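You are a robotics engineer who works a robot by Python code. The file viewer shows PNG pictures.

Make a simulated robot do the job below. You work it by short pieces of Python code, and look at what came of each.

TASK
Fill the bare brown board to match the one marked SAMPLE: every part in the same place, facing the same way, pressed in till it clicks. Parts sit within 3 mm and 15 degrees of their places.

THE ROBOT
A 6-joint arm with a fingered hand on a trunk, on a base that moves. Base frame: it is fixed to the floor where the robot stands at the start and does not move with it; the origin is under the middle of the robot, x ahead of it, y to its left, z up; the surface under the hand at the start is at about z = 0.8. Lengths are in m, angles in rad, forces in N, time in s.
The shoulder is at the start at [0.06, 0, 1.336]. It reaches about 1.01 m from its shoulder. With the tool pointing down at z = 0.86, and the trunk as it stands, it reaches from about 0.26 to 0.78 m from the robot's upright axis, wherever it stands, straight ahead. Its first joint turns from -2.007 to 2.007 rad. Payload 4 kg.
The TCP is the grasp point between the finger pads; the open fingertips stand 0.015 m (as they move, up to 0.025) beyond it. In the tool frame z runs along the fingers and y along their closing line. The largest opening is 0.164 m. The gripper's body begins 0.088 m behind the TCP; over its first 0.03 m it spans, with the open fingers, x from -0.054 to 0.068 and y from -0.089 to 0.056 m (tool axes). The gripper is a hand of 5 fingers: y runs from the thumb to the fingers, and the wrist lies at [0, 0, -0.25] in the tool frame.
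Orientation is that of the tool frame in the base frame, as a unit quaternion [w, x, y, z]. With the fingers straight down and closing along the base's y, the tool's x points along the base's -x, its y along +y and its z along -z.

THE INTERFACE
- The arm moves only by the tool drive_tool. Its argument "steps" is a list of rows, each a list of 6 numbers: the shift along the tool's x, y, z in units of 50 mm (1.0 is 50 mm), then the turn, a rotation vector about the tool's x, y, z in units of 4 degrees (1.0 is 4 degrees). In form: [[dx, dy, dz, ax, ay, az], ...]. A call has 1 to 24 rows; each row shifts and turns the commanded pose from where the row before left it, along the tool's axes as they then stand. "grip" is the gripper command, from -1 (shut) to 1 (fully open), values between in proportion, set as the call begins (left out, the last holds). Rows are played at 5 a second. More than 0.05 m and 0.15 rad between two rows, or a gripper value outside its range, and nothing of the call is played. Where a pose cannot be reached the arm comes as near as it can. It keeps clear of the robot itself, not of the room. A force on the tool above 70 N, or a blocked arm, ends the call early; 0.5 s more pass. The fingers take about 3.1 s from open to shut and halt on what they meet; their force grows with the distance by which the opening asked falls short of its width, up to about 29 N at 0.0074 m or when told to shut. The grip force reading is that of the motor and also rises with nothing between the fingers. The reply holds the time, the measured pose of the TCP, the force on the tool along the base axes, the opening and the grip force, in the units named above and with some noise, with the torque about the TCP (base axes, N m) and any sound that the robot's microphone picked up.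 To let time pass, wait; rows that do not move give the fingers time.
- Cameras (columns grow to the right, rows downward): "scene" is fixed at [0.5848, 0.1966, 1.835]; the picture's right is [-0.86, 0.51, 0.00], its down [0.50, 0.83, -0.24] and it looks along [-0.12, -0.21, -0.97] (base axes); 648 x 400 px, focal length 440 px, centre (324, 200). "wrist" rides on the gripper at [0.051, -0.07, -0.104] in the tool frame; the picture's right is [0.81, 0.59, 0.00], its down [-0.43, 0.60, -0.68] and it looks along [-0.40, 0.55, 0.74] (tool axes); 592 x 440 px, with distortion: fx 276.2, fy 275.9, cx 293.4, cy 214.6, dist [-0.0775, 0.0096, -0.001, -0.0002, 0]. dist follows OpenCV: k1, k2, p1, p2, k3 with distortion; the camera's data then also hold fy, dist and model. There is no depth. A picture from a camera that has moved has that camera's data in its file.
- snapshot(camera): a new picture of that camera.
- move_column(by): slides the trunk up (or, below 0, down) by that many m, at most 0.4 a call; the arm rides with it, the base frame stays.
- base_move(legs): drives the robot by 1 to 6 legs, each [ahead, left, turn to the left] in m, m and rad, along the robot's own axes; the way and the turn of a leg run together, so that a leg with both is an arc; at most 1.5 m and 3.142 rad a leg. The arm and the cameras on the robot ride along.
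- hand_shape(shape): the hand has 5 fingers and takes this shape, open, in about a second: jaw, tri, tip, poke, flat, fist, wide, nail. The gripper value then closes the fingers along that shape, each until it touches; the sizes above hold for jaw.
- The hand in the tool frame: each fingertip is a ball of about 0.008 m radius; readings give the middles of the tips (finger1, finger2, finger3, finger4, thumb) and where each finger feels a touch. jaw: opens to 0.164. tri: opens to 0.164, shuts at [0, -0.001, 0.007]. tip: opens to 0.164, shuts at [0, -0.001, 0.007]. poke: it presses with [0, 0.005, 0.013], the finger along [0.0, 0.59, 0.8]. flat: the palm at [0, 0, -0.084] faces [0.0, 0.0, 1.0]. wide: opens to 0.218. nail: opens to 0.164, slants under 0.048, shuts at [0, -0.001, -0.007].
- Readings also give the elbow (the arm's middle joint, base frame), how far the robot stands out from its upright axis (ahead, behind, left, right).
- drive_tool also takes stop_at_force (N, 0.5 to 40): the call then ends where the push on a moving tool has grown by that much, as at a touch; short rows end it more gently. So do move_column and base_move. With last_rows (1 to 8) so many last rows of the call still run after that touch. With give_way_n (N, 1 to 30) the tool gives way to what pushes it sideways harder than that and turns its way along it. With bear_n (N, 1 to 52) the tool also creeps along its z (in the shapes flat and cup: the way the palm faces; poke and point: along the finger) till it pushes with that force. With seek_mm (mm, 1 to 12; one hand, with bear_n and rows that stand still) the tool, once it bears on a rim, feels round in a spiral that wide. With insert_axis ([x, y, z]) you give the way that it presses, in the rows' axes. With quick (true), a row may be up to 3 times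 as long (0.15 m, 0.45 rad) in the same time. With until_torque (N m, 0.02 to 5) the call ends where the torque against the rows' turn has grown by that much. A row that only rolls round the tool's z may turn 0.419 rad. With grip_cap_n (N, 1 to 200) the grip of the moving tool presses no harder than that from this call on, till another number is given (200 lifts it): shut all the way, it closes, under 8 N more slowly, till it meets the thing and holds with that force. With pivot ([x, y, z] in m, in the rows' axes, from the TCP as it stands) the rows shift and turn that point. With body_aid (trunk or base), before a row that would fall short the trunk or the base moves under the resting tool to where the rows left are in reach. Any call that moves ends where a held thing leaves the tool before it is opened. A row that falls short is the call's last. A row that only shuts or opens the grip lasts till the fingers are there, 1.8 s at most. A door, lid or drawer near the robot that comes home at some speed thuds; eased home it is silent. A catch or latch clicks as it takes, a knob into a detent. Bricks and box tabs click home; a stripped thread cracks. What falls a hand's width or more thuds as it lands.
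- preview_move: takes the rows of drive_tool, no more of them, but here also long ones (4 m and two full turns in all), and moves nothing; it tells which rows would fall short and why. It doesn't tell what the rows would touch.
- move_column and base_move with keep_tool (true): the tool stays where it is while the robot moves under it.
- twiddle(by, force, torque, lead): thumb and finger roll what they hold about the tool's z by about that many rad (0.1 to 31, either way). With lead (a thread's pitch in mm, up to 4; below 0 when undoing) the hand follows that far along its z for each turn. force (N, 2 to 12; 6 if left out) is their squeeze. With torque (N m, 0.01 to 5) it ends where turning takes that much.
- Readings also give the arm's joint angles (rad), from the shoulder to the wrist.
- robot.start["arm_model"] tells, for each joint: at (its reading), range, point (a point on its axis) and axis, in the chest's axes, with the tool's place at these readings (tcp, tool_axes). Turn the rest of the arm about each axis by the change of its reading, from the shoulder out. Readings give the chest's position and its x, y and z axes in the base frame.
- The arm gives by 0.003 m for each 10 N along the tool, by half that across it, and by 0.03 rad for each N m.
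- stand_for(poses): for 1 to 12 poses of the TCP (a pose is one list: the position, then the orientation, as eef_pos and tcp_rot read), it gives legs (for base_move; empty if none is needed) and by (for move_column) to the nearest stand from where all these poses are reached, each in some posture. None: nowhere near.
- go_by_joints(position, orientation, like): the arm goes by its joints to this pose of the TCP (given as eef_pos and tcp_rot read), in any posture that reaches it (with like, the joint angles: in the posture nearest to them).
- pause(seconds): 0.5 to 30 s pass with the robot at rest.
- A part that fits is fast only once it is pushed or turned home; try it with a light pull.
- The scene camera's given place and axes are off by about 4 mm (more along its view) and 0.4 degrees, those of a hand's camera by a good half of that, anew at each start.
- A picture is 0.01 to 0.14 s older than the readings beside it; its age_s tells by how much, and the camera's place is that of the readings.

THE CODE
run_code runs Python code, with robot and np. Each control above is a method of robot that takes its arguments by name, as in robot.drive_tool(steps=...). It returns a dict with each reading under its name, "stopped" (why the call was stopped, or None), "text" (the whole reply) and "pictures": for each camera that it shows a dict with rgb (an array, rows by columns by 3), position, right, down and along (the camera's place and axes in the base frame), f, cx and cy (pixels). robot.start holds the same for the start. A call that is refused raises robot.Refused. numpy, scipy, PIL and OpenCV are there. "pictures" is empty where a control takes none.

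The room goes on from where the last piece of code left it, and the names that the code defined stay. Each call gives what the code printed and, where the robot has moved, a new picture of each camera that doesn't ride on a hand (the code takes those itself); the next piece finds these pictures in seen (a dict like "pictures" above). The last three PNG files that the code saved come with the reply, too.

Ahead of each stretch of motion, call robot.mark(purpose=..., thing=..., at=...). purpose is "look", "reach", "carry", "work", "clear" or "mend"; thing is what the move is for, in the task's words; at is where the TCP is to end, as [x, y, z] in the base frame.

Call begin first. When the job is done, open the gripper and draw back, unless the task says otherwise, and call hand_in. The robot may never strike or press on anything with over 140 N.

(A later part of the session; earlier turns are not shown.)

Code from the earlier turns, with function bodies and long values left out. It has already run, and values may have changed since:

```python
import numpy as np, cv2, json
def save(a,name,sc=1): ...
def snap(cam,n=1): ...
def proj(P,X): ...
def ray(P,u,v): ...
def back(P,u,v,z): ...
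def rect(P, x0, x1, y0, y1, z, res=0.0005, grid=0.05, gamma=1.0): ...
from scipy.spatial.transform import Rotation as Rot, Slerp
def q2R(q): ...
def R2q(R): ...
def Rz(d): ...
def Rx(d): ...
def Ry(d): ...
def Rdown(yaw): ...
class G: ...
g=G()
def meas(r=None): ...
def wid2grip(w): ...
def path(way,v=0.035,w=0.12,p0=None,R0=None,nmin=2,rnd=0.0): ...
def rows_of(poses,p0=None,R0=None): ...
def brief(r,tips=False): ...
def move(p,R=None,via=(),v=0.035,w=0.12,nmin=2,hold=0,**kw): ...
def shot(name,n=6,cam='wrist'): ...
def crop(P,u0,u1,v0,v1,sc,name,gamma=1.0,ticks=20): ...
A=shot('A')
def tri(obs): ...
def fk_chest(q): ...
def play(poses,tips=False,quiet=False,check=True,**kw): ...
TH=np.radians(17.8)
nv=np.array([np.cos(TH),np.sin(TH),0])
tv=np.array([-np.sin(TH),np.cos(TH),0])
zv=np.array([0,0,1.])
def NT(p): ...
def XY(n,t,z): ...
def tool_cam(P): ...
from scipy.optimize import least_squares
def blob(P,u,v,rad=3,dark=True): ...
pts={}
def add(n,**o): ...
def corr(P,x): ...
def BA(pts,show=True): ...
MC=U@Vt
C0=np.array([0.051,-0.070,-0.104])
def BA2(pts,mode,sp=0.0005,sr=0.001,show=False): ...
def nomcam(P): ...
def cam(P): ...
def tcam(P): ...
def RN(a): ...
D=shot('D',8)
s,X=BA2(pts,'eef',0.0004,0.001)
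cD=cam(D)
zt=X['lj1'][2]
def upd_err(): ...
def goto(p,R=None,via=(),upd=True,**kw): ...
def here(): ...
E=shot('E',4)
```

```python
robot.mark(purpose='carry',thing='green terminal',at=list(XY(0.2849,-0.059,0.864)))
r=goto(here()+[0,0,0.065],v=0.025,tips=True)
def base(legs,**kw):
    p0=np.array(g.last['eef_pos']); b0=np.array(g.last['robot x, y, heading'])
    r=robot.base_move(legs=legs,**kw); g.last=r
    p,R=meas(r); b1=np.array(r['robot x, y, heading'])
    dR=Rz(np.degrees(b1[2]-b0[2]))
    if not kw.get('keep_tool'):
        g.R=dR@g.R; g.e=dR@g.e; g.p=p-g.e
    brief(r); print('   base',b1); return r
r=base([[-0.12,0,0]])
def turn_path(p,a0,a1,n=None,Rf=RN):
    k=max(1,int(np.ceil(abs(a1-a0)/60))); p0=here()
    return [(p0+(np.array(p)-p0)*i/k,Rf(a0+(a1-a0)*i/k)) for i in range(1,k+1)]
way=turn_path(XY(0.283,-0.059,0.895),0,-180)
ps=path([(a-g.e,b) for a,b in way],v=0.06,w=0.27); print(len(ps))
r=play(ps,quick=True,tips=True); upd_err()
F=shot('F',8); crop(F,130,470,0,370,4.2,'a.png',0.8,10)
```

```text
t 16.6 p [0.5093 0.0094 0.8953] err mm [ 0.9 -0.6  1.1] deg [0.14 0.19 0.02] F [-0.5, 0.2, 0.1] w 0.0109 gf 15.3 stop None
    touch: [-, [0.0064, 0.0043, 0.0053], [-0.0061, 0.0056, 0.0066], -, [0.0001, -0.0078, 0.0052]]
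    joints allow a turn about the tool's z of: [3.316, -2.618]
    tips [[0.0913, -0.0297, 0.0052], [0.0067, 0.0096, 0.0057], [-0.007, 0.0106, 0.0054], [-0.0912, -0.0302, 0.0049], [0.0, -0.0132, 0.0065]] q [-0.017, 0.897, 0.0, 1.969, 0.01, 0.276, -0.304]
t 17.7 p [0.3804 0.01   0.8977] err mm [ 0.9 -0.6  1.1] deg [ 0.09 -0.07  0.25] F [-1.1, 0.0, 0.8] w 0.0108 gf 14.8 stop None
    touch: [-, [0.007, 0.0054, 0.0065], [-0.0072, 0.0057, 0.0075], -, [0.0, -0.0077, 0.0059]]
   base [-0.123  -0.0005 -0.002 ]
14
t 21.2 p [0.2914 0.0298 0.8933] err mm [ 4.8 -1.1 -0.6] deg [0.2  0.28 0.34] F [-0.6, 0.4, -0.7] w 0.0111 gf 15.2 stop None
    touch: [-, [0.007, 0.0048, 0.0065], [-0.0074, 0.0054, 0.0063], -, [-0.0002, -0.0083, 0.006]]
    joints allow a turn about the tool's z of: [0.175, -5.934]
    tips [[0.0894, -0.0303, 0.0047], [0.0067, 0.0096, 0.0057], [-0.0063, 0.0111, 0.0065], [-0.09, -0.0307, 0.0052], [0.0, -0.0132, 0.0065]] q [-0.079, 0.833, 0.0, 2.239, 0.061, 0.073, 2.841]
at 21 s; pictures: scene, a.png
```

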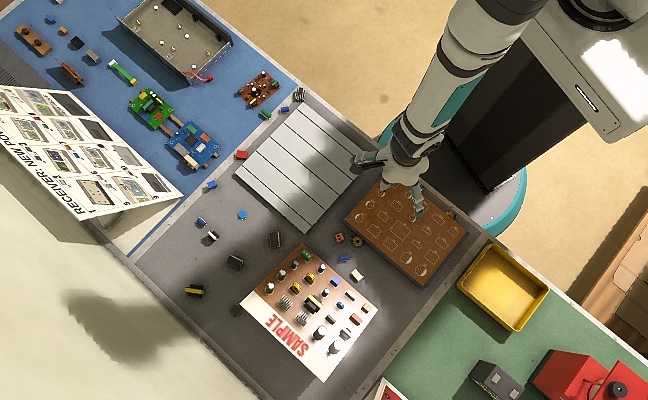

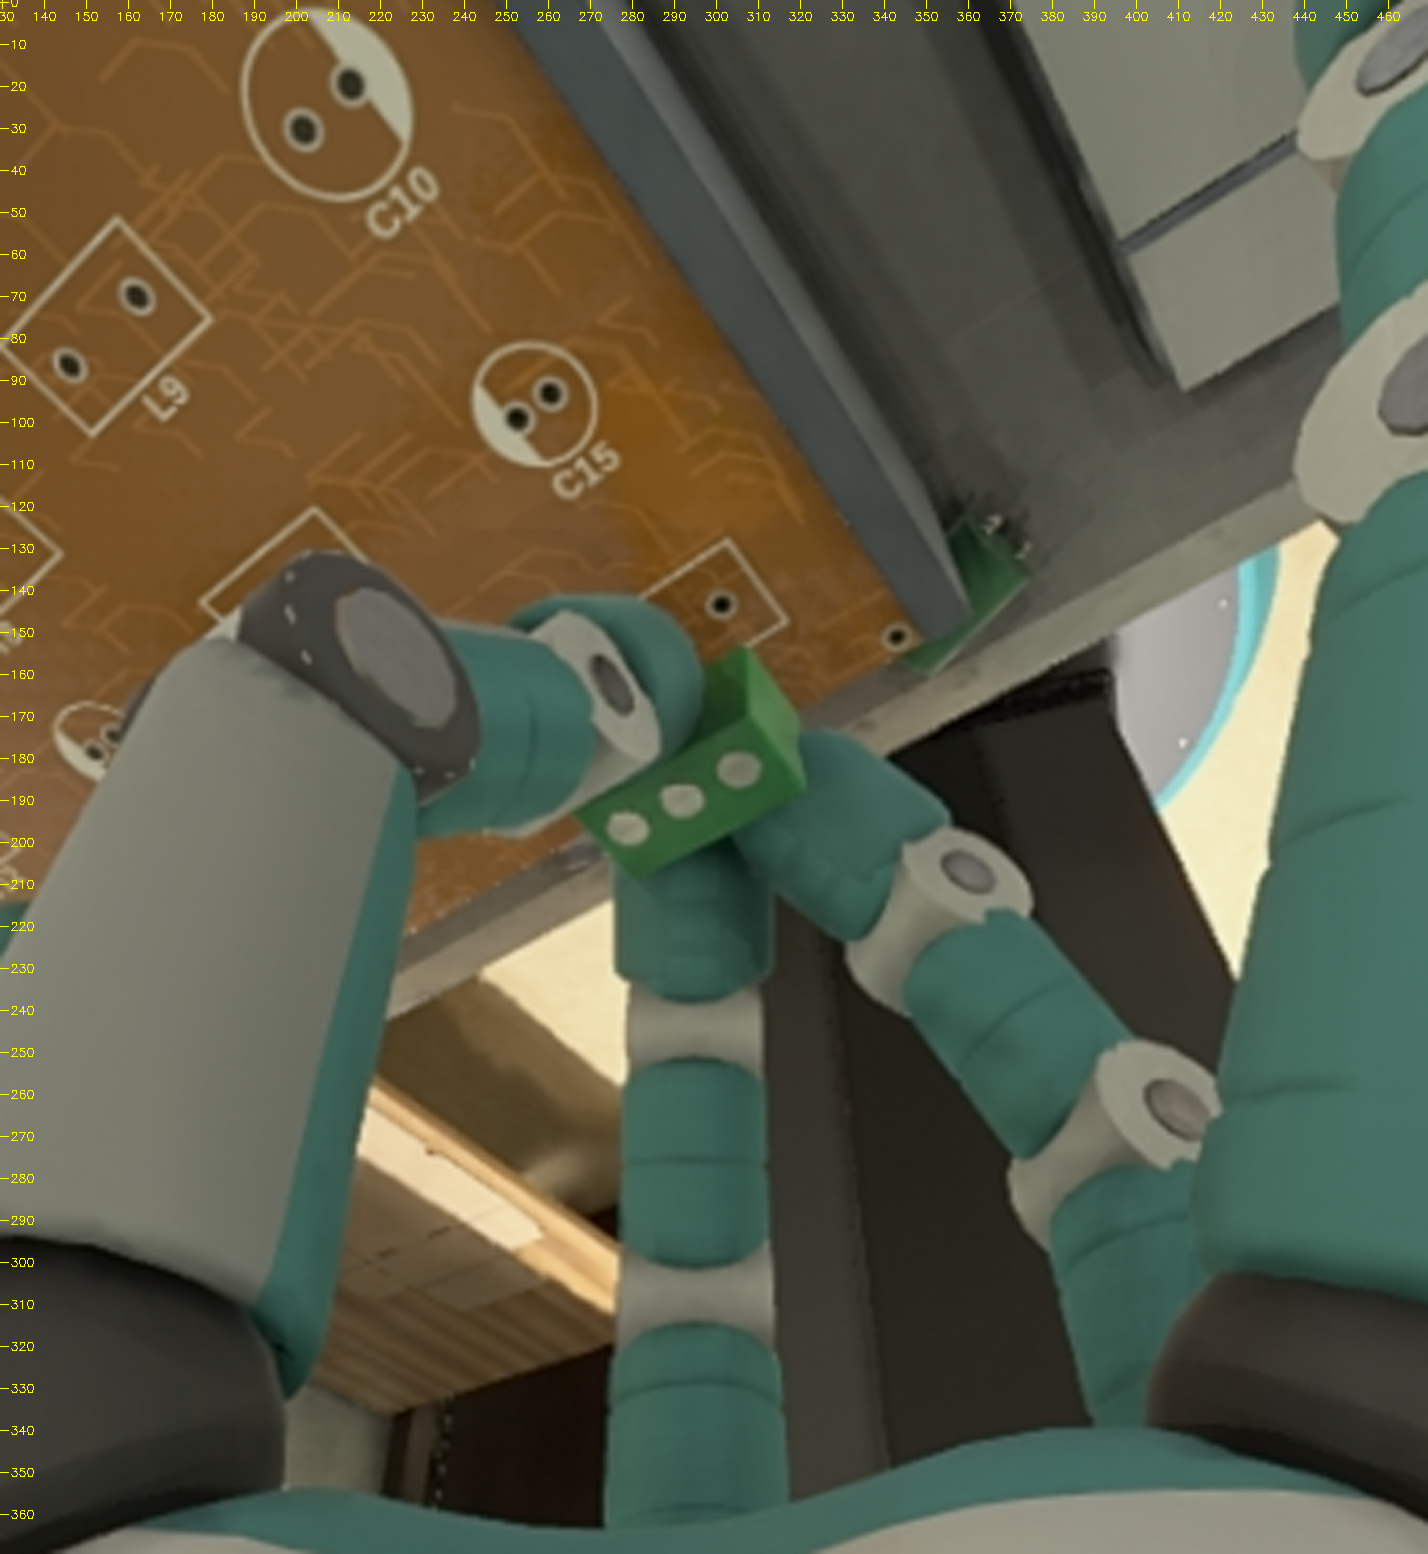

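```python
for n,(a,f) in dict(h1=((360,98),(301.3,143.5)),c15a=((331.4,131),(260.3,93.2)),c15b=((336,134.3),(252.6,99)),c10a=((302,158.4),(213,19.5)),c10b=((308,162.4),(201.6,30.3)),l9a=((330.5,177),(162,70)),l9b=((340,183.4),(146,86.5)),ch1=((360.8,65),(343,151)),c13b=((399,182),(152,178.5))).items():
    add(n,A=blob(A,*a,1.8),F=blob(F,*f,3.2))
add('s1',F=(396,58.5)); add('pc0',F=(411.3,92.3),S0=(372.3,158),A=(312,7.5))
s,X=BA2(pts,'eef',0.0004,0.001)
for n in ('h1','h2','c15a','c15b','c10a','c10b','l9a','l9b','ch1','c13b','c3','lj1','s1','s4','r4','pc0'): print(n,NT(X[n]))
```

```text
eef 0.0004 cost 18.704283893095322 wrist [ 0.0001  0.0023  0.0028 -0.0036 -0.003  -0.0009] scene [ 0.0025 -0.002  -0.0006  0.0023  0.0058  0.0047]
[[-0.0001  0.0004  0.0001 -0.0004 -0.0004 -0.    ]
 [ 0.0002  0.0003 -0.0001 -0.0002  0.0003 -0.0001]
 [-0.0002  0.      0.0001 -0.0001 -0.0002 -0.0001]
 [-0.     -0.0007 -0.0001  0.0003 -0.      0.0001]
 [ 0.0002 -0.0001  0.      0.0001  0.0001  0.0002]
 [-0.     -0.      0.      0.      0.     -0.0001]]
{'lj1': array([0.5055, 0.0095, 0.8286]), 's2': array([ 0.3596, -0.0274,  0.8145]), 's4': array([0.4562, 0.0034, 0.8114]), 'r4': array([ 0.5246, -0.2145,  0.8125]), 'h1': array([0.2909, 0.0251, 0.8446]), 'c3': array([0.3628, 0.2666, 0.8433]), 'cr1': array([0.4774, 0.1842, 0.808 ]), 'spot': array([ 0.6586, -0.1536,  0.8003])}
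h1 [ 0.2847 -0.065   0.8446]
h2 [ 0.2848 -0.0501  0.8448]
c15a [ 0.3225 -0.0645  0.8453]
c15b [ 0.3225 -0.0588  0.8446]
c10a [ 0.362  -0.0686  0.8451]
c10b [ 0.362  -0.0612  0.8454]
l9a [ 0.3623 -0.0308  0.8444]
l9b [ 0.3623 -0.0168  0.8445]
ch1 [ 0.2655 -0.0831  0.8448]
c13b [0.3228 0.0324 0.845 ]
c3 [0.4269 0.1429 0.8433]
lj1 [ 0.4842 -0.1455  0.8286]
s1 [ 0.2848 -0.1356  0.8133]
s4 [ 0.4354 -0.1363  0.8114]
r4 [ 0.4339 -0.3645  0.8125]
pc0 [ 0.2593 -0.1359  0.8124]
at 21 s; pictures: none, as the robot has not moved
```

```python
g.cw,g.cs=s.x[:6],s.x[6:12]; ZB=0.845; ZP=0.812; ZT=0.800
cA=cam('A')
HA=dict(J20=((360,98),(372,108.3)),C19=((398.2,131),(402,134.2)),K18=((423,152.8),(430.2,159.2)),C15=((331.4,131),(336,134.3)),L14=((363,154.3),(372.8,162)),C13=((395.8,179.3),(399,182)),V12=((418.7,197.2),(422.8,200)),
 C10=((302,158.4),(308,162.4)),L9=((330.5,177),(340,183.4)),T8=((360.2,197),(374.8,206.5)),D7=((391.2,217.6),(399.2,222.6)),L6=((413.5,232),(419.6,236.4)),C5=((280.8,185.5),(286.6,189)),Q4=((309.7,202.2),(321.6,209.3)),Q3=((340.5,220.2),(351.3,226.6)),C2=((369,236.7),(374.2,240)),C1=((390,249.3),(394.7,251.8)))
HOLES={}
for k,(a,b) in HA.items():
    a=NT(back(cA,*blob(A,*a,1.6),ZB)); b=NT(back(cA,*blob(A,*b,1.6),ZB)); HOLES[k]=((a[0]+b[0])/2,(a[1]+b[1])/2,b[1]-a[1]); print(k,np.array(HOLES[k]),round((b[0]-a[0])*1e3,2))
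cS=cam('S0')
for k,(a,b) in dict(F17=((434,216),(441.3,221.5)),J16=((451,230),(454,232)),C11=((438,240),(445,245.7)),K18=((420,205),(424,208)),L6=((429,254.7),(433.3,259))).items():
    a=NT(back(cS,*a,ZB)); b=NT(back(cS,*b,ZB)); h=((a[0]+b[0])/2,(a[1]+b[1])/2,b[1]-a[1]); print('S',k,np.array(h)); HOLES.setdefault(k,h)
print(NT(back(cA,*blob(A,445.8,173.3,1.6),ZB)))
tc=tcam('F')
for uv in [(266.5,193),(282,209.7),(322,186.3),(308.5,171)]: print(back(tc,*uv,0.0009)*1e3)
for uv in [(278.7,196.5),(291.8,189.8),(305.2,182.3)]: print(back(tc,*blob(F,*uv,6,False),0.0006)*1e3)
print(back(tc,307.3,153.2,0.0175)*1e3)
cF=cam('F'); print(NT(back(cF,*pts['h1']['F'],ZB)))
crop(F,250,350,130,230,10,'a.png',0.8,10)
```

```text
J20 [ 0.2842 -0.0578  0.0151] 0.17
C19 [ 0.2844 -0.0122  0.0054] -0.14
K18 [0.2845 0.0294 0.0117] 0.01
C15 [ 0.3218 -0.062   0.0054] -0.09
L14 [ 0.3221 -0.0162  0.0138] 0.26
C13 [0.3222 0.0293 0.0056] 0.06
V12 [0.3222 0.0707 0.0074] -0.16
C10 [ 0.3616 -0.065   0.0074] 0.1
L9 [ 0.3614 -0.0243  0.0141] 0.18
T8 [0.3619 0.0253 0.0237] 0.15
D7 [0.3623 0.0741 0.0147] -0.48
L6 [0.362  0.1165 0.0133] 0.97
C5 [ 0.4013 -0.063   0.0076] 0.16
Q4 [ 0.4014 -0.0186  0.0179] 0.38
Q3 [0.4017 0.0292 0.0184] 0.59
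C2 [0.4015 0.0741 0.0096] -0.31
C1 [0.402  0.1141 0.0104] 0.01
S F17 [0.2853 0.0761 0.0205]
S J16 [0.2857 0.1191 0.008 ]
S C11 [0.324  0.1166 0.0199]
S K18 [0.286  0.0311 0.0114]
S L6 [0.3646 0.1183 0.0132]
[0.2845 0.0637 0.845 ]
[-10.4057  -8.1763   0.9   ]
[-10.9616   4.7385   0.9   ]
[13.3476  4.0859  0.9   ]
[13.0045 -6.7694  0.9   ]
[-6.6564 -2.9256  0.6   ]
[ 0.7365 -2.6514  0.6   ]
[ 8.1939 -2.4065  0.6   ]
[12.7193 -6.2972 17.5   ]
[ 0.2849 -0.0648  0.845 ]
at 21 s; pictures: a.png
```

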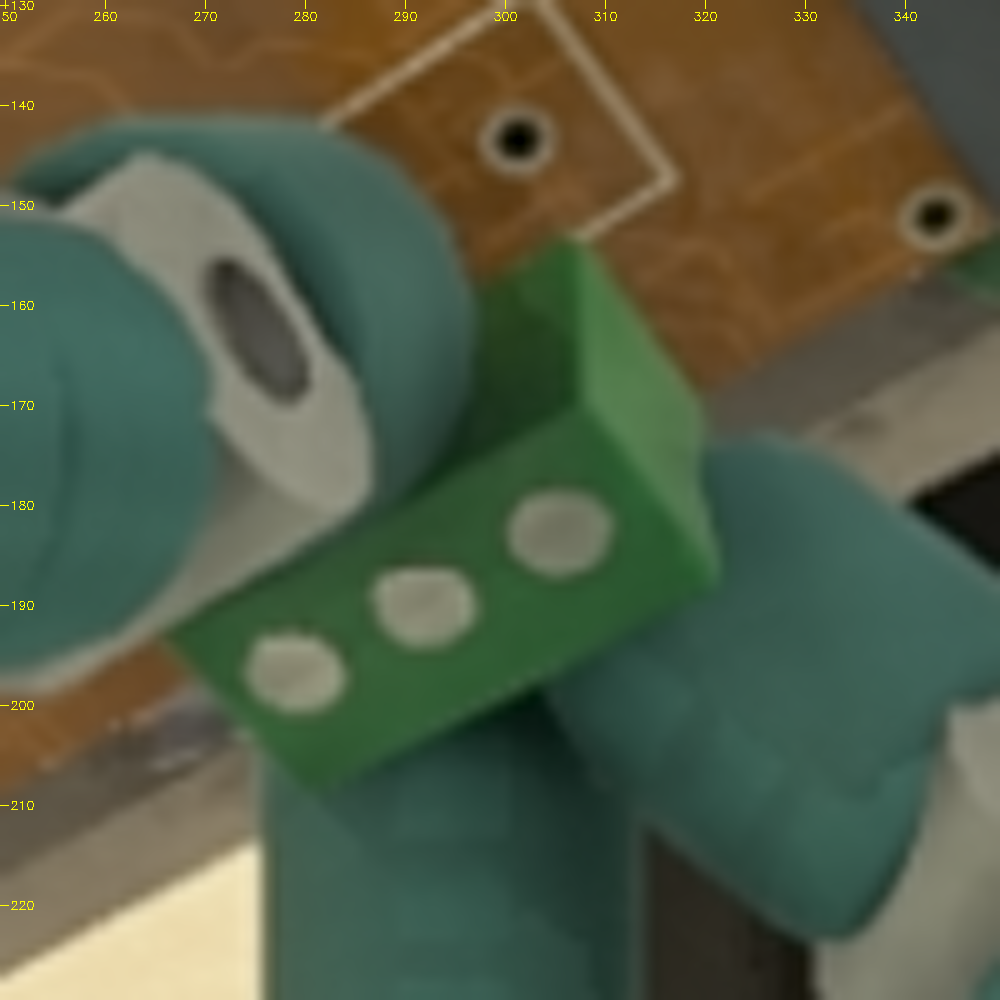

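```python
Rt=RN(-178.3); tgt=XY(0.2849,-0.0574,ZB)-Rt@np.array([0.0009,-0.0012,0.0175])
robot.mark(purpose='carry',thing='green terminal',at=list(tgt))
r=goto(tgt+[0,0,0.008],Rt,v=0.012); print((here()-tgt)*1e3)
Gp=shot('G',4); crop(Gp,240,380,100,230,8,'a.png',0.8,10)
cG=cam('G')
```

```text
t 22.2 p [0.2873 0.0338 0.87  ] err mm [ 4.8 -0.2 -1.1] deg [-0.07 -0.09  0.29] F [0.8, 0.0, -0.6] w 0.0114 gf 15.0 stop None
    touch: [-, [0.0075, 0.005, 0.0064], [-0.0066, 0.004, 0.007], -, [-0.0006, -0.0092, 0.0056]]
    joints allow a turn about the tool's z of: [0.698, -6.283]
[-0.077   0.9118  7.5   ]
at 22 s; pictures: scene, a.png
```

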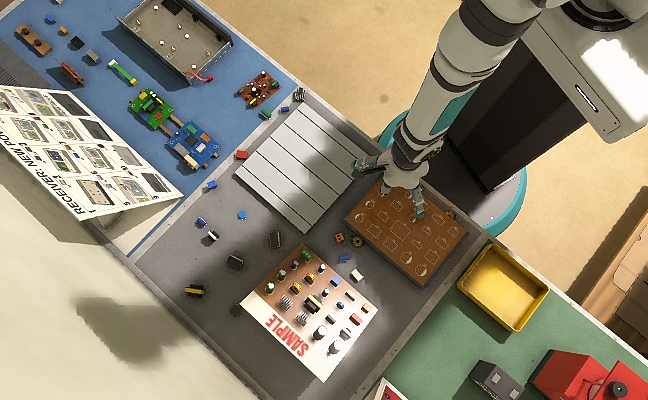

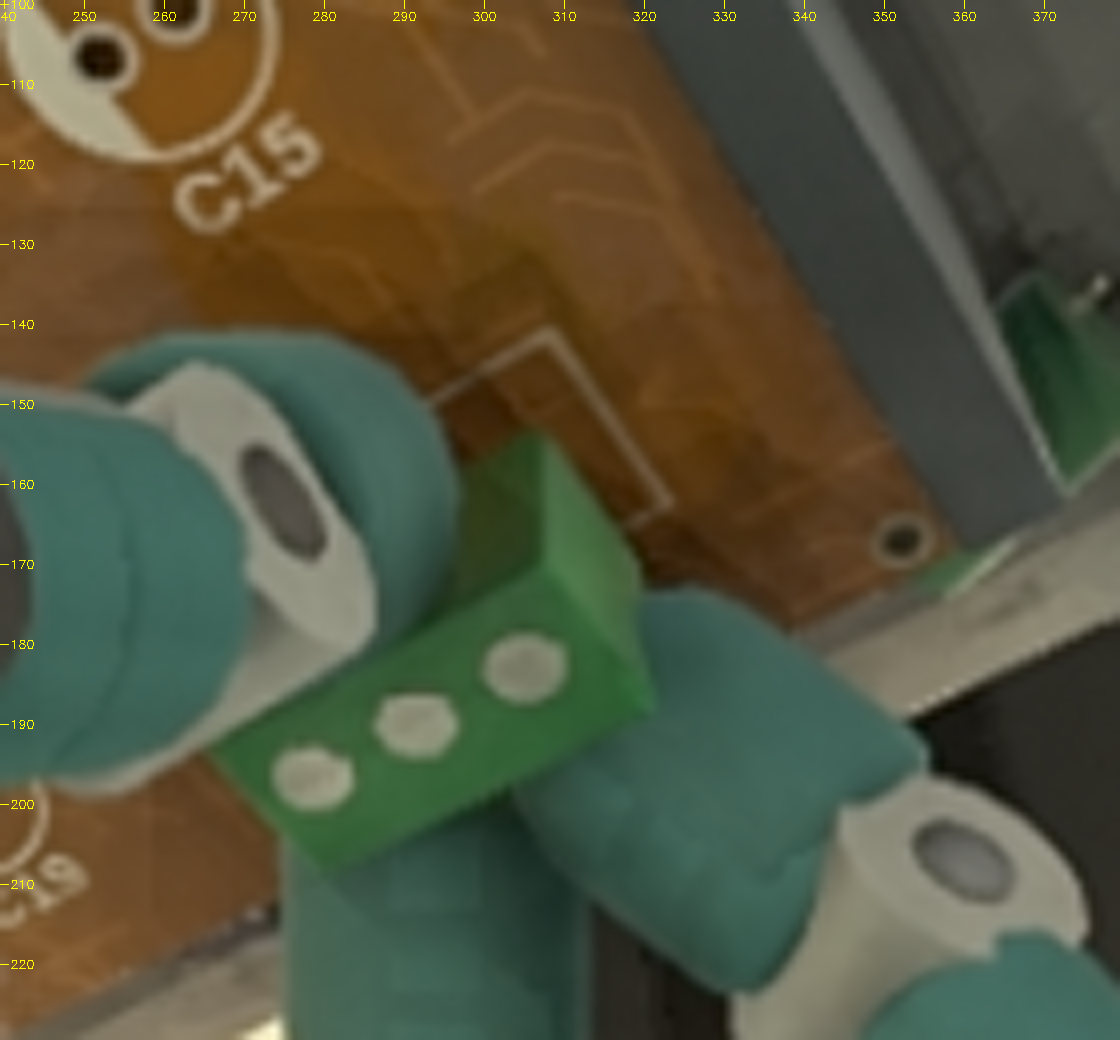

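```python
o1=NT(back(cG,*blob(Gp,352.3,167,3.5),ZB)); o2=NT(back(cG,*blob(Gp,252,106.7,3.8),ZB)); print(o1-NT(X['ch1']),o2-NT(X['c15b']))
print(NT(back(cG,308.3,140.7,ZB)),NT(back(cG,323.3,162.3,ZB)),NT(back(cG,307,153.2,0.8525)))
d=(o1-NT(X['ch1'])+o2-NT(X['c15b']))/2; tg=tgt+XY(d[0],d[1],0)
robot.mark(purpose='work',thing='green terminal',at=list(tg))
r=goto(tg-[0,0,0.001],Rt,via=[(tg+[0,0,0.006],Rt)],v=0.002,stop_at_force=4,upd=False); print((meas()[0]-tg)*1e3)
```

```text
[0.0004 0.0012 0.0002] [-0.      0.0011  0.0004]
[ 0.2927 -0.0703  0.845 ] [ 0.2773 -0.0702  0.845 ] [ 0.2908 -0.068   0.8525]
t 23.8 p [0.2864 0.0332 0.862 ] err mm [ 3.9 -1.  -0.6] deg [ 0.09 -0.07  0.29] F [0.6, 0.0, 0.7] w 0.0115 gf 14.8 stop None
    touch: [-, [0.0065, 0.0052, 0.0063], [-0.0078, 0.004, 0.0056], -, [-0.0002, -0.009, 0.0059]]
    joints allow a turn about the tool's z of: [1.571, -6.283]
[-0.8086 -0.8416 -0.5   ]
at 24 s; pictures: scene
```

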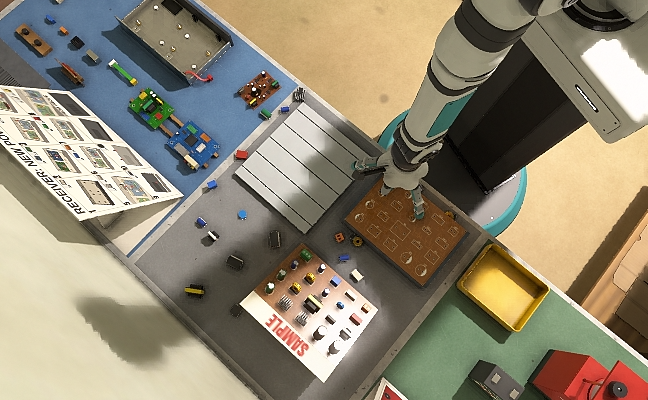

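```python
H=shot('H',4); a1=crop(H,240,380,100,230,6,None,0.8,10)
r=move(g.p-[0,0,0.006],v=0.0015,stop_at_force=8,hold=2)
H2=shot('H2',4); a2=crop(H2,240,380,100,230,6,None,0.8,10); save(np.hstack([a1,a2]),'a.png')
```

```text
t 25.3 p [0.2858 0.0328 0.8611] err mm [ 3.3 -1.4 -1.5] deg [ 0.09 -0.07  0.29] F [-1.3, -0.5, 1.5] w 0.0116 gf 14.6 stop stopped in row 5: the force on the tool changed by as much as was asked; the commanded pose now lies on the row's line, as far along as the tool got
    touch: [-, [0.0065, 0.0058, 0.0058], [-0.0066, 0.0044, 0.0069], -, [-0.0011, -0.0091, 0.0056]]
    joints allow a turn about the tool's z of: [2.094, -6.283]
    heard: snap
    stopped in row 5: the force on the tool changed by as much as was asked; the commanded pose now lies on the row's line, as far along as the tool got
at 25 s; pictures: scene, a.png
```

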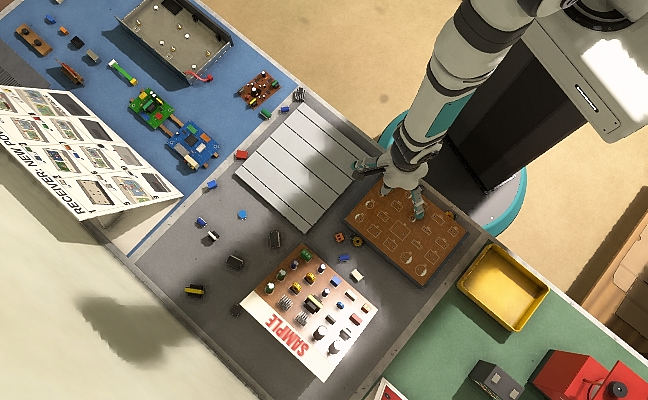

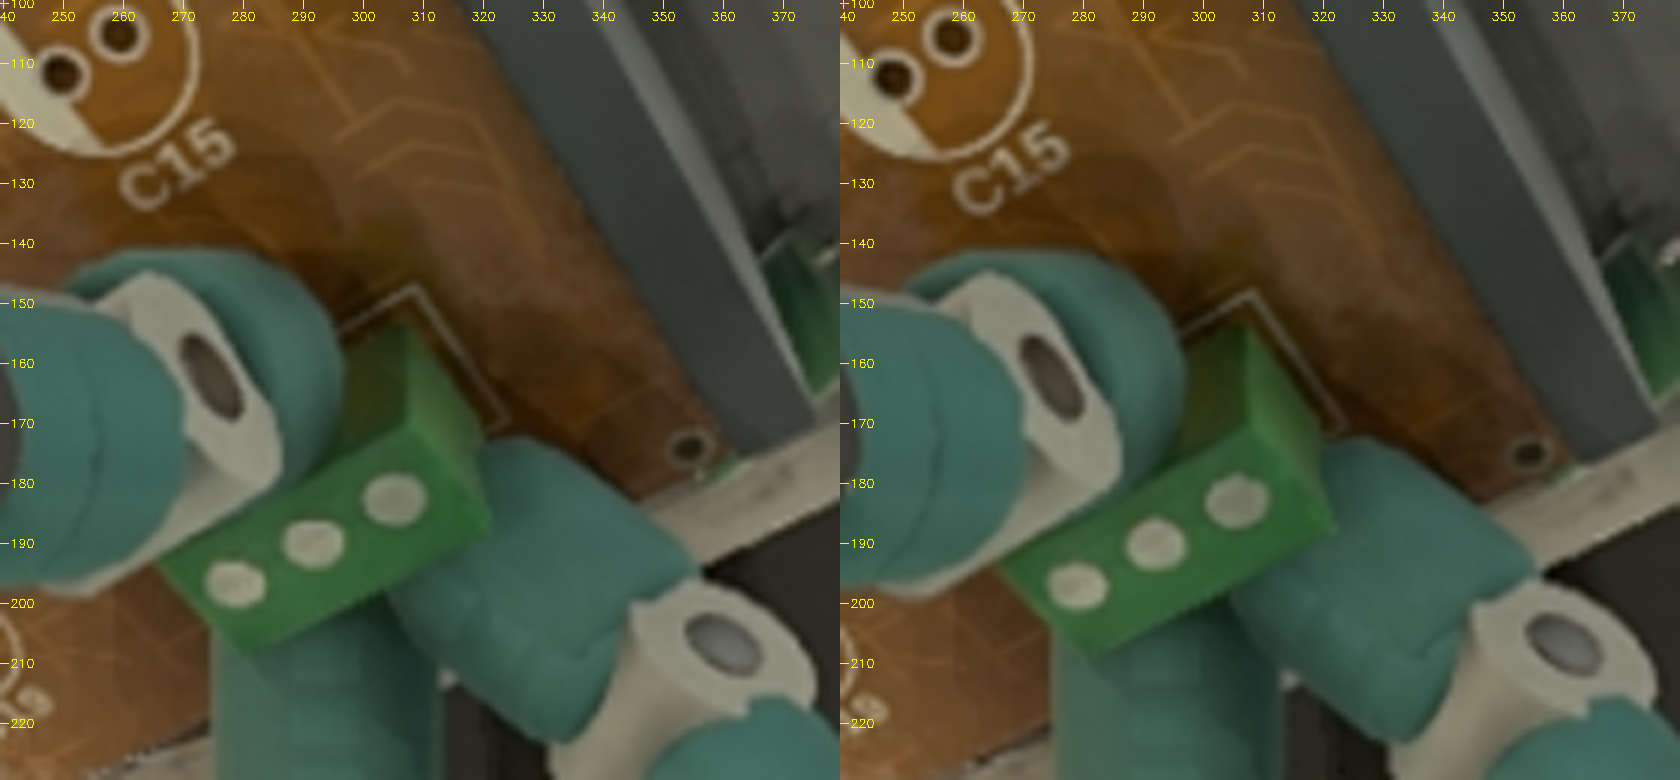

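```python
def play(poses,tips=False,quiet=False,check=True,**kw):
    for i in range(0,len(poses),24):
        ch=poses[i:i+24]; rows=rows_of(ch)
        if check:
            pv=robot.preview_move(steps=rows); g.pv=pv
            if 'every row is in reach' not in pv['text']: raise RuntimeError('preview: '+pv['text'])
        R0=g.R; r=robot.drive_tool(steps=rows,**kw); g.last=r
        if r['stopped'] or 'out of reach' in r['text']:
            brief(r,tips); p,R=meas(r); g.p=p; g.e=np.zeros(3)
            g.R=R0 if Rot.from_matrix(R0.T@ch[-1][1]).magnitude()<0.01 else R
            return r
        g.p,g.R=np.array(ch[-1][0]),ch[-1][1]
    if not quiet: brief(r,tips)
    return r
def brief(r,tips=False):
    p,R=meas(r); e=np.degrees(Rot.from_matrix(R@g.R.T).as_rotvec())
    print('t',r['t'],'ntz',NT(p),'err',np.round((p-g.p-g.e)*1e3,1),'deg',np.round(e,1),'F',r['wrist_force'],'w',r['width'],'gf',r['grasp_force'],'stop',(r['stopped'] or '')[:60])
    known=('t:','eef_pos','tcp_rot','wrist_force','width','grasp_force','shape','fingertips','joint angles','elbow','trunk','robot x','stands out','chest','moment','joints allow')
    for l in r['text'].split('\n'):
        if not l.startswith(known) and l!=r['stopped']: print('   ',l)
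    if tips: print('    tips',r['fingertips'],'q',r['joint angles'])
g.R=Rt; g.e=np.zeros(3)
robot.mark(purpose='work',thing='green terminal',at=list(g.p+[0,0,0.002]))
r=move(g.p+[0,0,0.003],v=0.0012,stop_at_force=3.5)
H3=shot('H3',4); a2=crop(H3,240,380,100,230,6,None,0.8,10); save(a2,'a.png')
def rectN(P,n0,n1,t0,t1,z,res=0.0005,grid=0.02,gamma=0.75):
    ns=np.arange(n1,n0,-res); ts=np.arange(t1,t0,-res)
    N,T=np.meshgrid(ns,ts,indexing='ij'); Xw=N[...,None]*nv+T[...,None]*tv+z*zv
    uv=proj(P,Xw).astype(np.float32)
    im=cv2.remap(P['avg'].astype(np.float32),uv[...,0],uv[...,1],cv2.INTER_CUBIC)
    im=(255*(np.clip(im,0,255)/255)**gamma).astype(np.uint8).copy()
    if grid:
        for x in np.arange(np.ceil(n0/grid)*grid,n1,grid):
            r=int(round((n1-x)/res)); cv2.putText(im,'%.0f'%(x*1e3),(2,r+4),0,0.4,(255,255,0),1)
            for y in np.arange(np.ceil(t0/grid)*grid,t1,grid):
                c=int(round((t1-y)/res)); cv2.drawMarker(im,(c,r),(0,255,255),0,3,1)
        for y in np.arange(np.ceil(t0/grid)*grid,t1,grid):
            c=int(round((t1-y)/res)); cv2.putText(im,'%.0f'%(y*1e3),(c-14,12),0,0.4,(255,255,0),1)
    return im
save(rectN(cam('S0'),0.2,0.83,-0.48,0.22,0.808,0.00045),'b.png')
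save(rectN(cam('W0'),0.2,0.72,-0.48,-0.24,0.808,0.00035),'c.png')
```

```text
t 26.6 ntz [ 0.2822 -0.0562  0.8614] err [0.1 0.  0.3] deg [ 0.1 -0.1  0.3] F [-1.4, 0.4, -2.1] w 0.0113 gf 14.7 stop stopped in row 4: the force on the tool changed by as much a
    touch: [-, [0.0071, 0.0054, 0.0059], [-0.0071, 0.0039, 0.007], -, [-0.0001, -0.0075, 0.0068]]
at 27 s; pictures: scene, a.png, b.png, c.png
```

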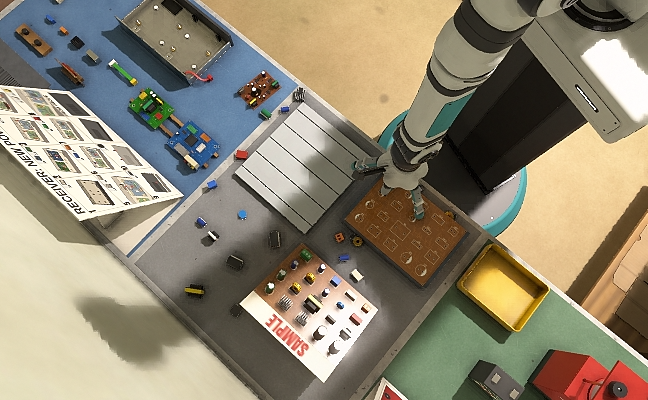

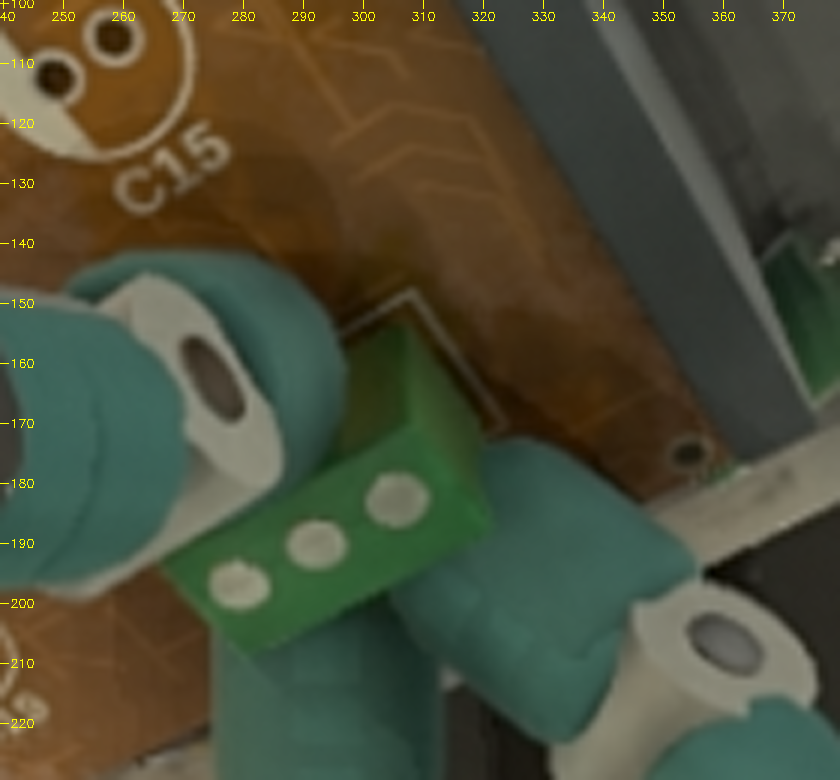

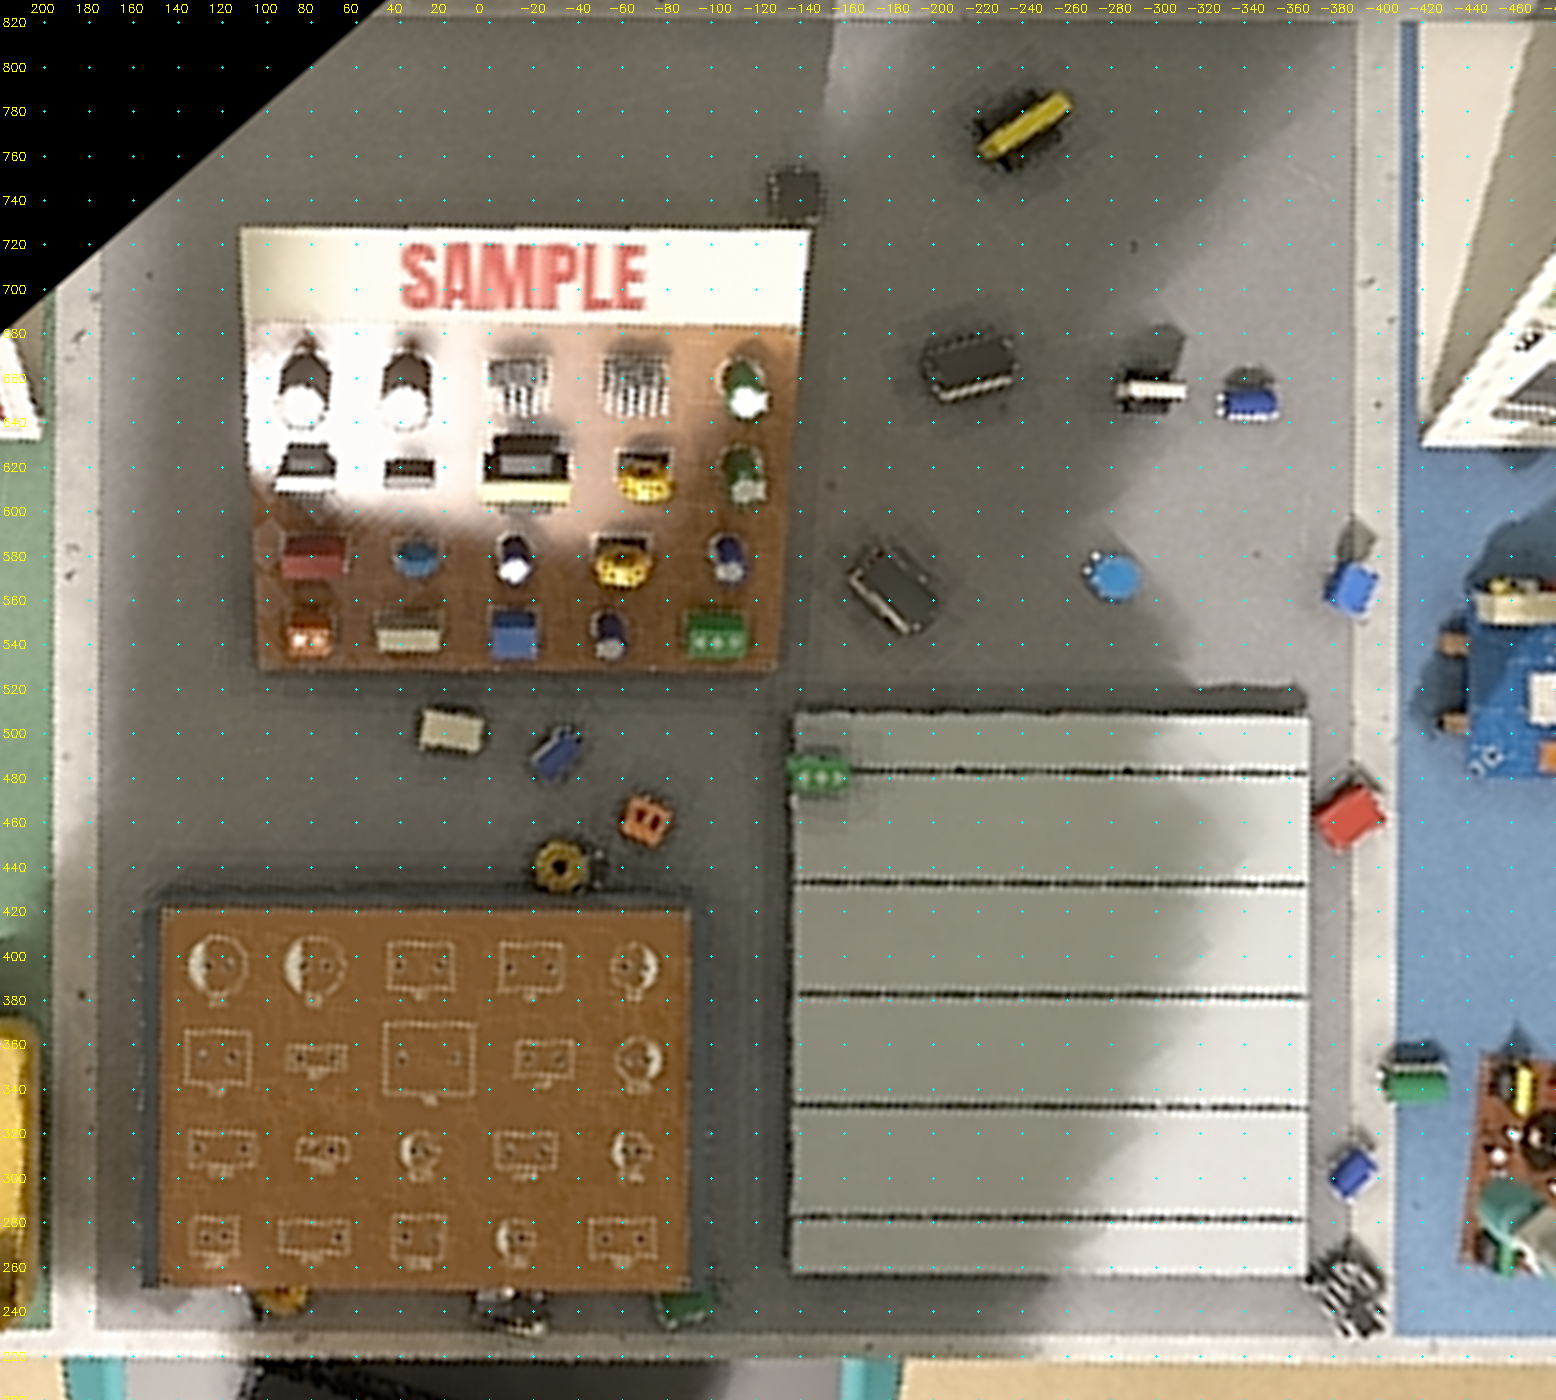

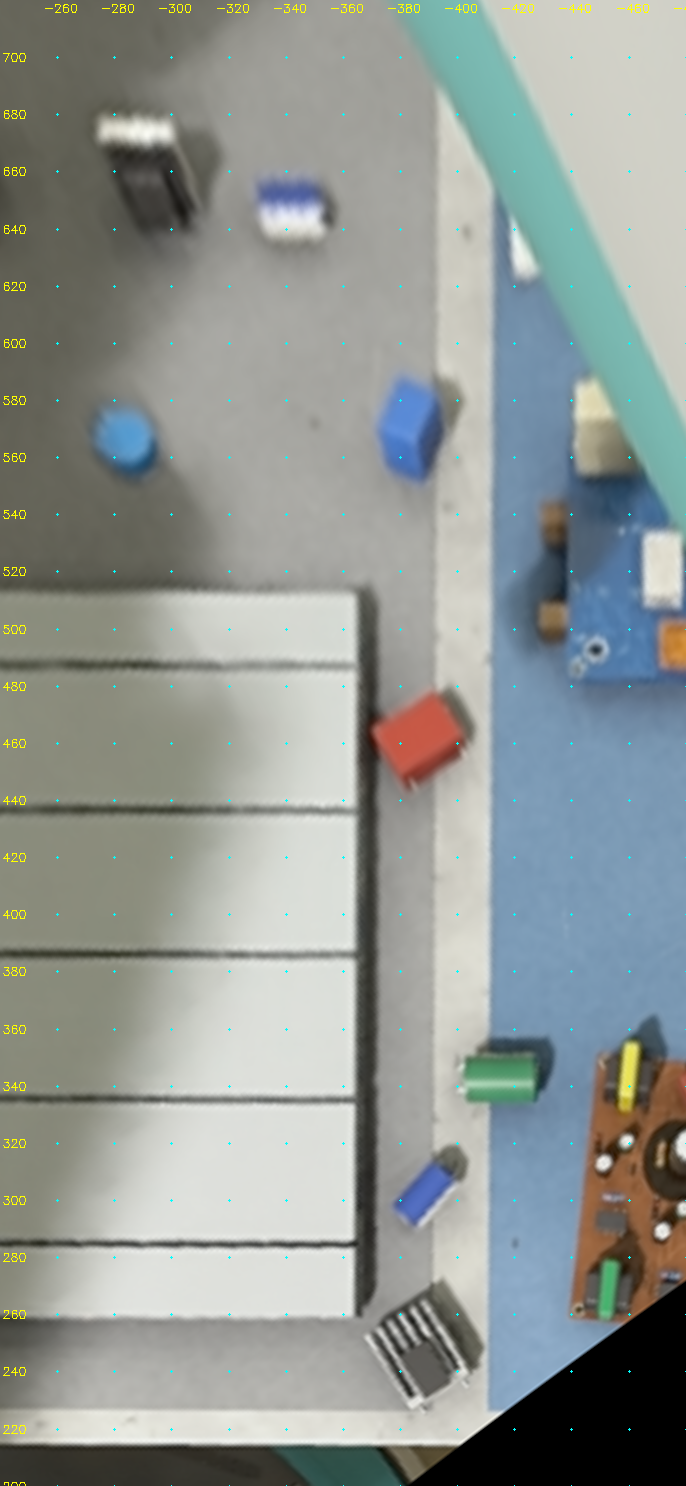

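```python
tc=tcam('F')
def fpt(az,r,z,w):
    a=np.radians(az); e=np.array([np.cos(a),np.sin(a),0]); s=np.array([np.sin(a),-np.cos(a),0])
    if s@(C0-e*r)<0: s=-s
    return e*r+s*w+[0,0,z]
for nm,t,f in (('F distal',(275.3,162.3),(360,207)),('F mid',(224,156.5),(409.5,262.3)),('C distal',(256,141.5),(384.5,212.5)),('D distal',(261.5,147),(377.3,211)),('D mid',(206.5,141),(423.5,266))):
    s=least_squares(lambda x:np.r_[proj(tc,fpt(270,*x))-t,proj(tc,fpt(54,*x))-f],[0.03,-0.01,0.008]); print(nm,s.x*1e3,s.fun)
for nm,t,w in (('open distal',(139,18),0.0075),('open mid',(121,87),0.009),('C mid',(196,136),0.009)):
    s=least_squares(lambda x:proj(tc,fpt(270,*x,w))-t,[0.06,-0.02]); print(nm,s.x*1e3)
crop(H3,0,592,0,440,2.5,'a.png',0.7,20)
SH=shot('SH',8,'scene'); crop(SH,330,450,110,240,10,'b.png',0.8,10)
```

```text
F distal [ 26.1549 -13.3271  11.03  ] [ 1.4725 -2.4218 -1.7355  2.8106]
F mid [ 46.0762 -36.096    9.2563] [-0.1191  0.2117  0.1727 -0.3027]
C distal [ 37.4719 -14.4458  11.6032] [ 1.9529 -3.1463 -2.5212  3.9473]
D distal [ 34.3578 -13.7836  11.3036] [ 1.6709 -2.7062 -2.1014  3.3207]
D mid [ 52.5098 -36.768    9.3653] [-0.0039  0.0069  0.0061 -0.0105]
open distal [ 86.0016 -10.6573]
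open mid [ 73.9892 -44.8556]
C mid [ 55.4278 -38.0554]
at 27 s; pictures: a.png, b.png
```

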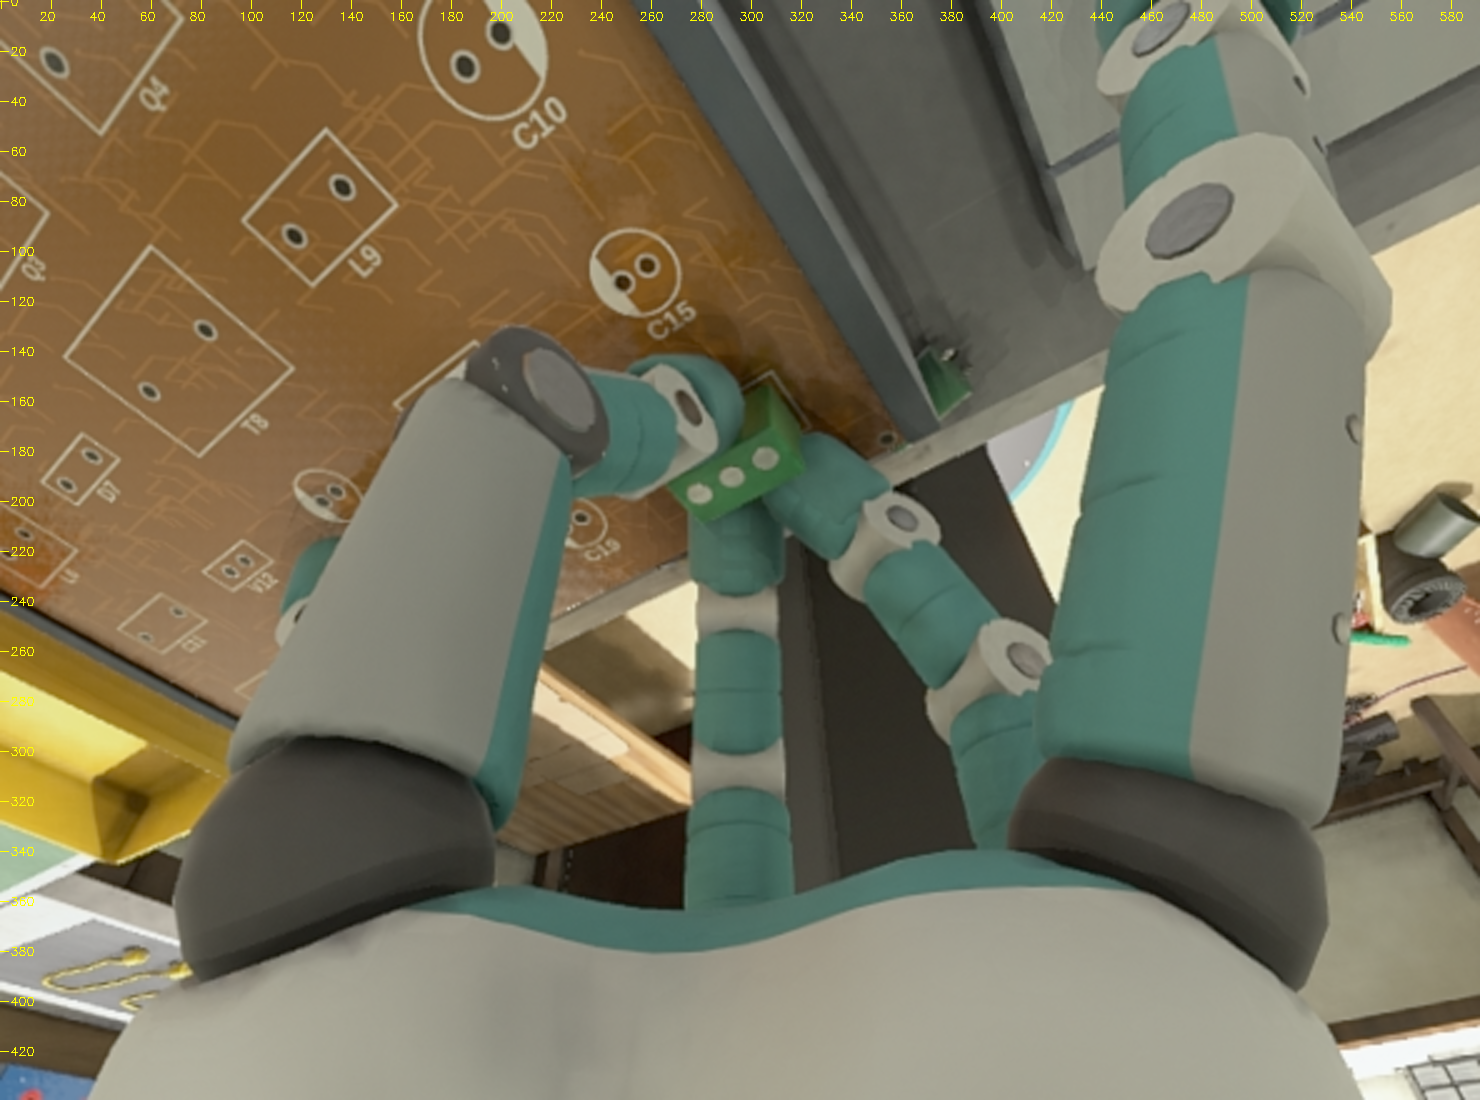

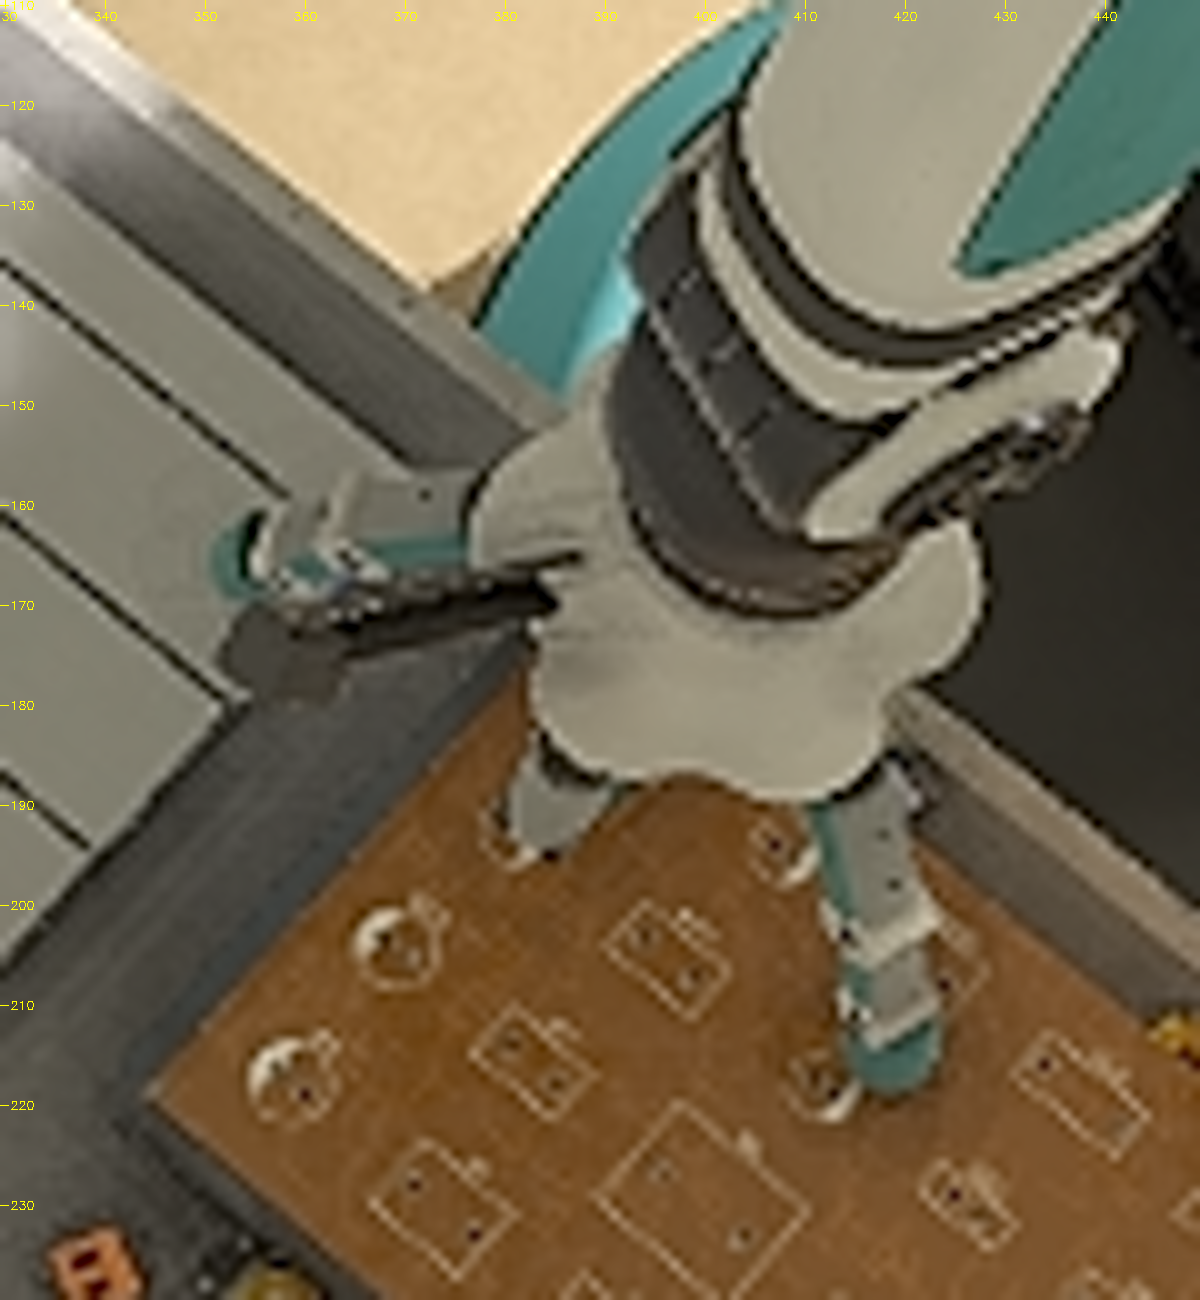

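```python
save(rectN(cam('A'),0.255,0.435,-0.10,0.155,ZB,0.00018,0.01),'a.png')
a=rectN(cam('B'),0.47,0.52,-0.06,0.05,0.808,0.00015,0.01); b=rectN(cam('C'),0.44,0.52,-0.10,0.01,0.810,0.00015,0.01); c=rectN(cam('A'),0.215,0.275,-0.11,0.0,0.812,0.00015,0.01)
d=rectN(cam('A'),0.215,0.275,-0.04,0.07,0.812,0.00015,0.01)
w_=min(x.shape[1] for x in(a,b,c,d)); L=np.vstack([a[:,:w_],b[:,:w_]]); R_=np.vstack([c[:,:w_],d[:,:w_]]); R_=np.vstack([R_,np.zeros((L.shape[0]-R_.shape[0],w_,3),np.uint8)])
save(np.hstack([L,R_]),'b.png')
a=rectN(cam('W0'),0.215,0.365,-0.45,-0.35,0.809,0.00015,0.01); b=rectN(cam('W0'),0.435,0.585,-0.42,-0.35,0.810,0.00015,0.01)
h_=min(a.shape[0],b.shape[0]); save(np.hstack([a[:h_],b[:h_]]),'c.png')
```

```text
at 27 s; pictures: a.png, b.png, c.png
```

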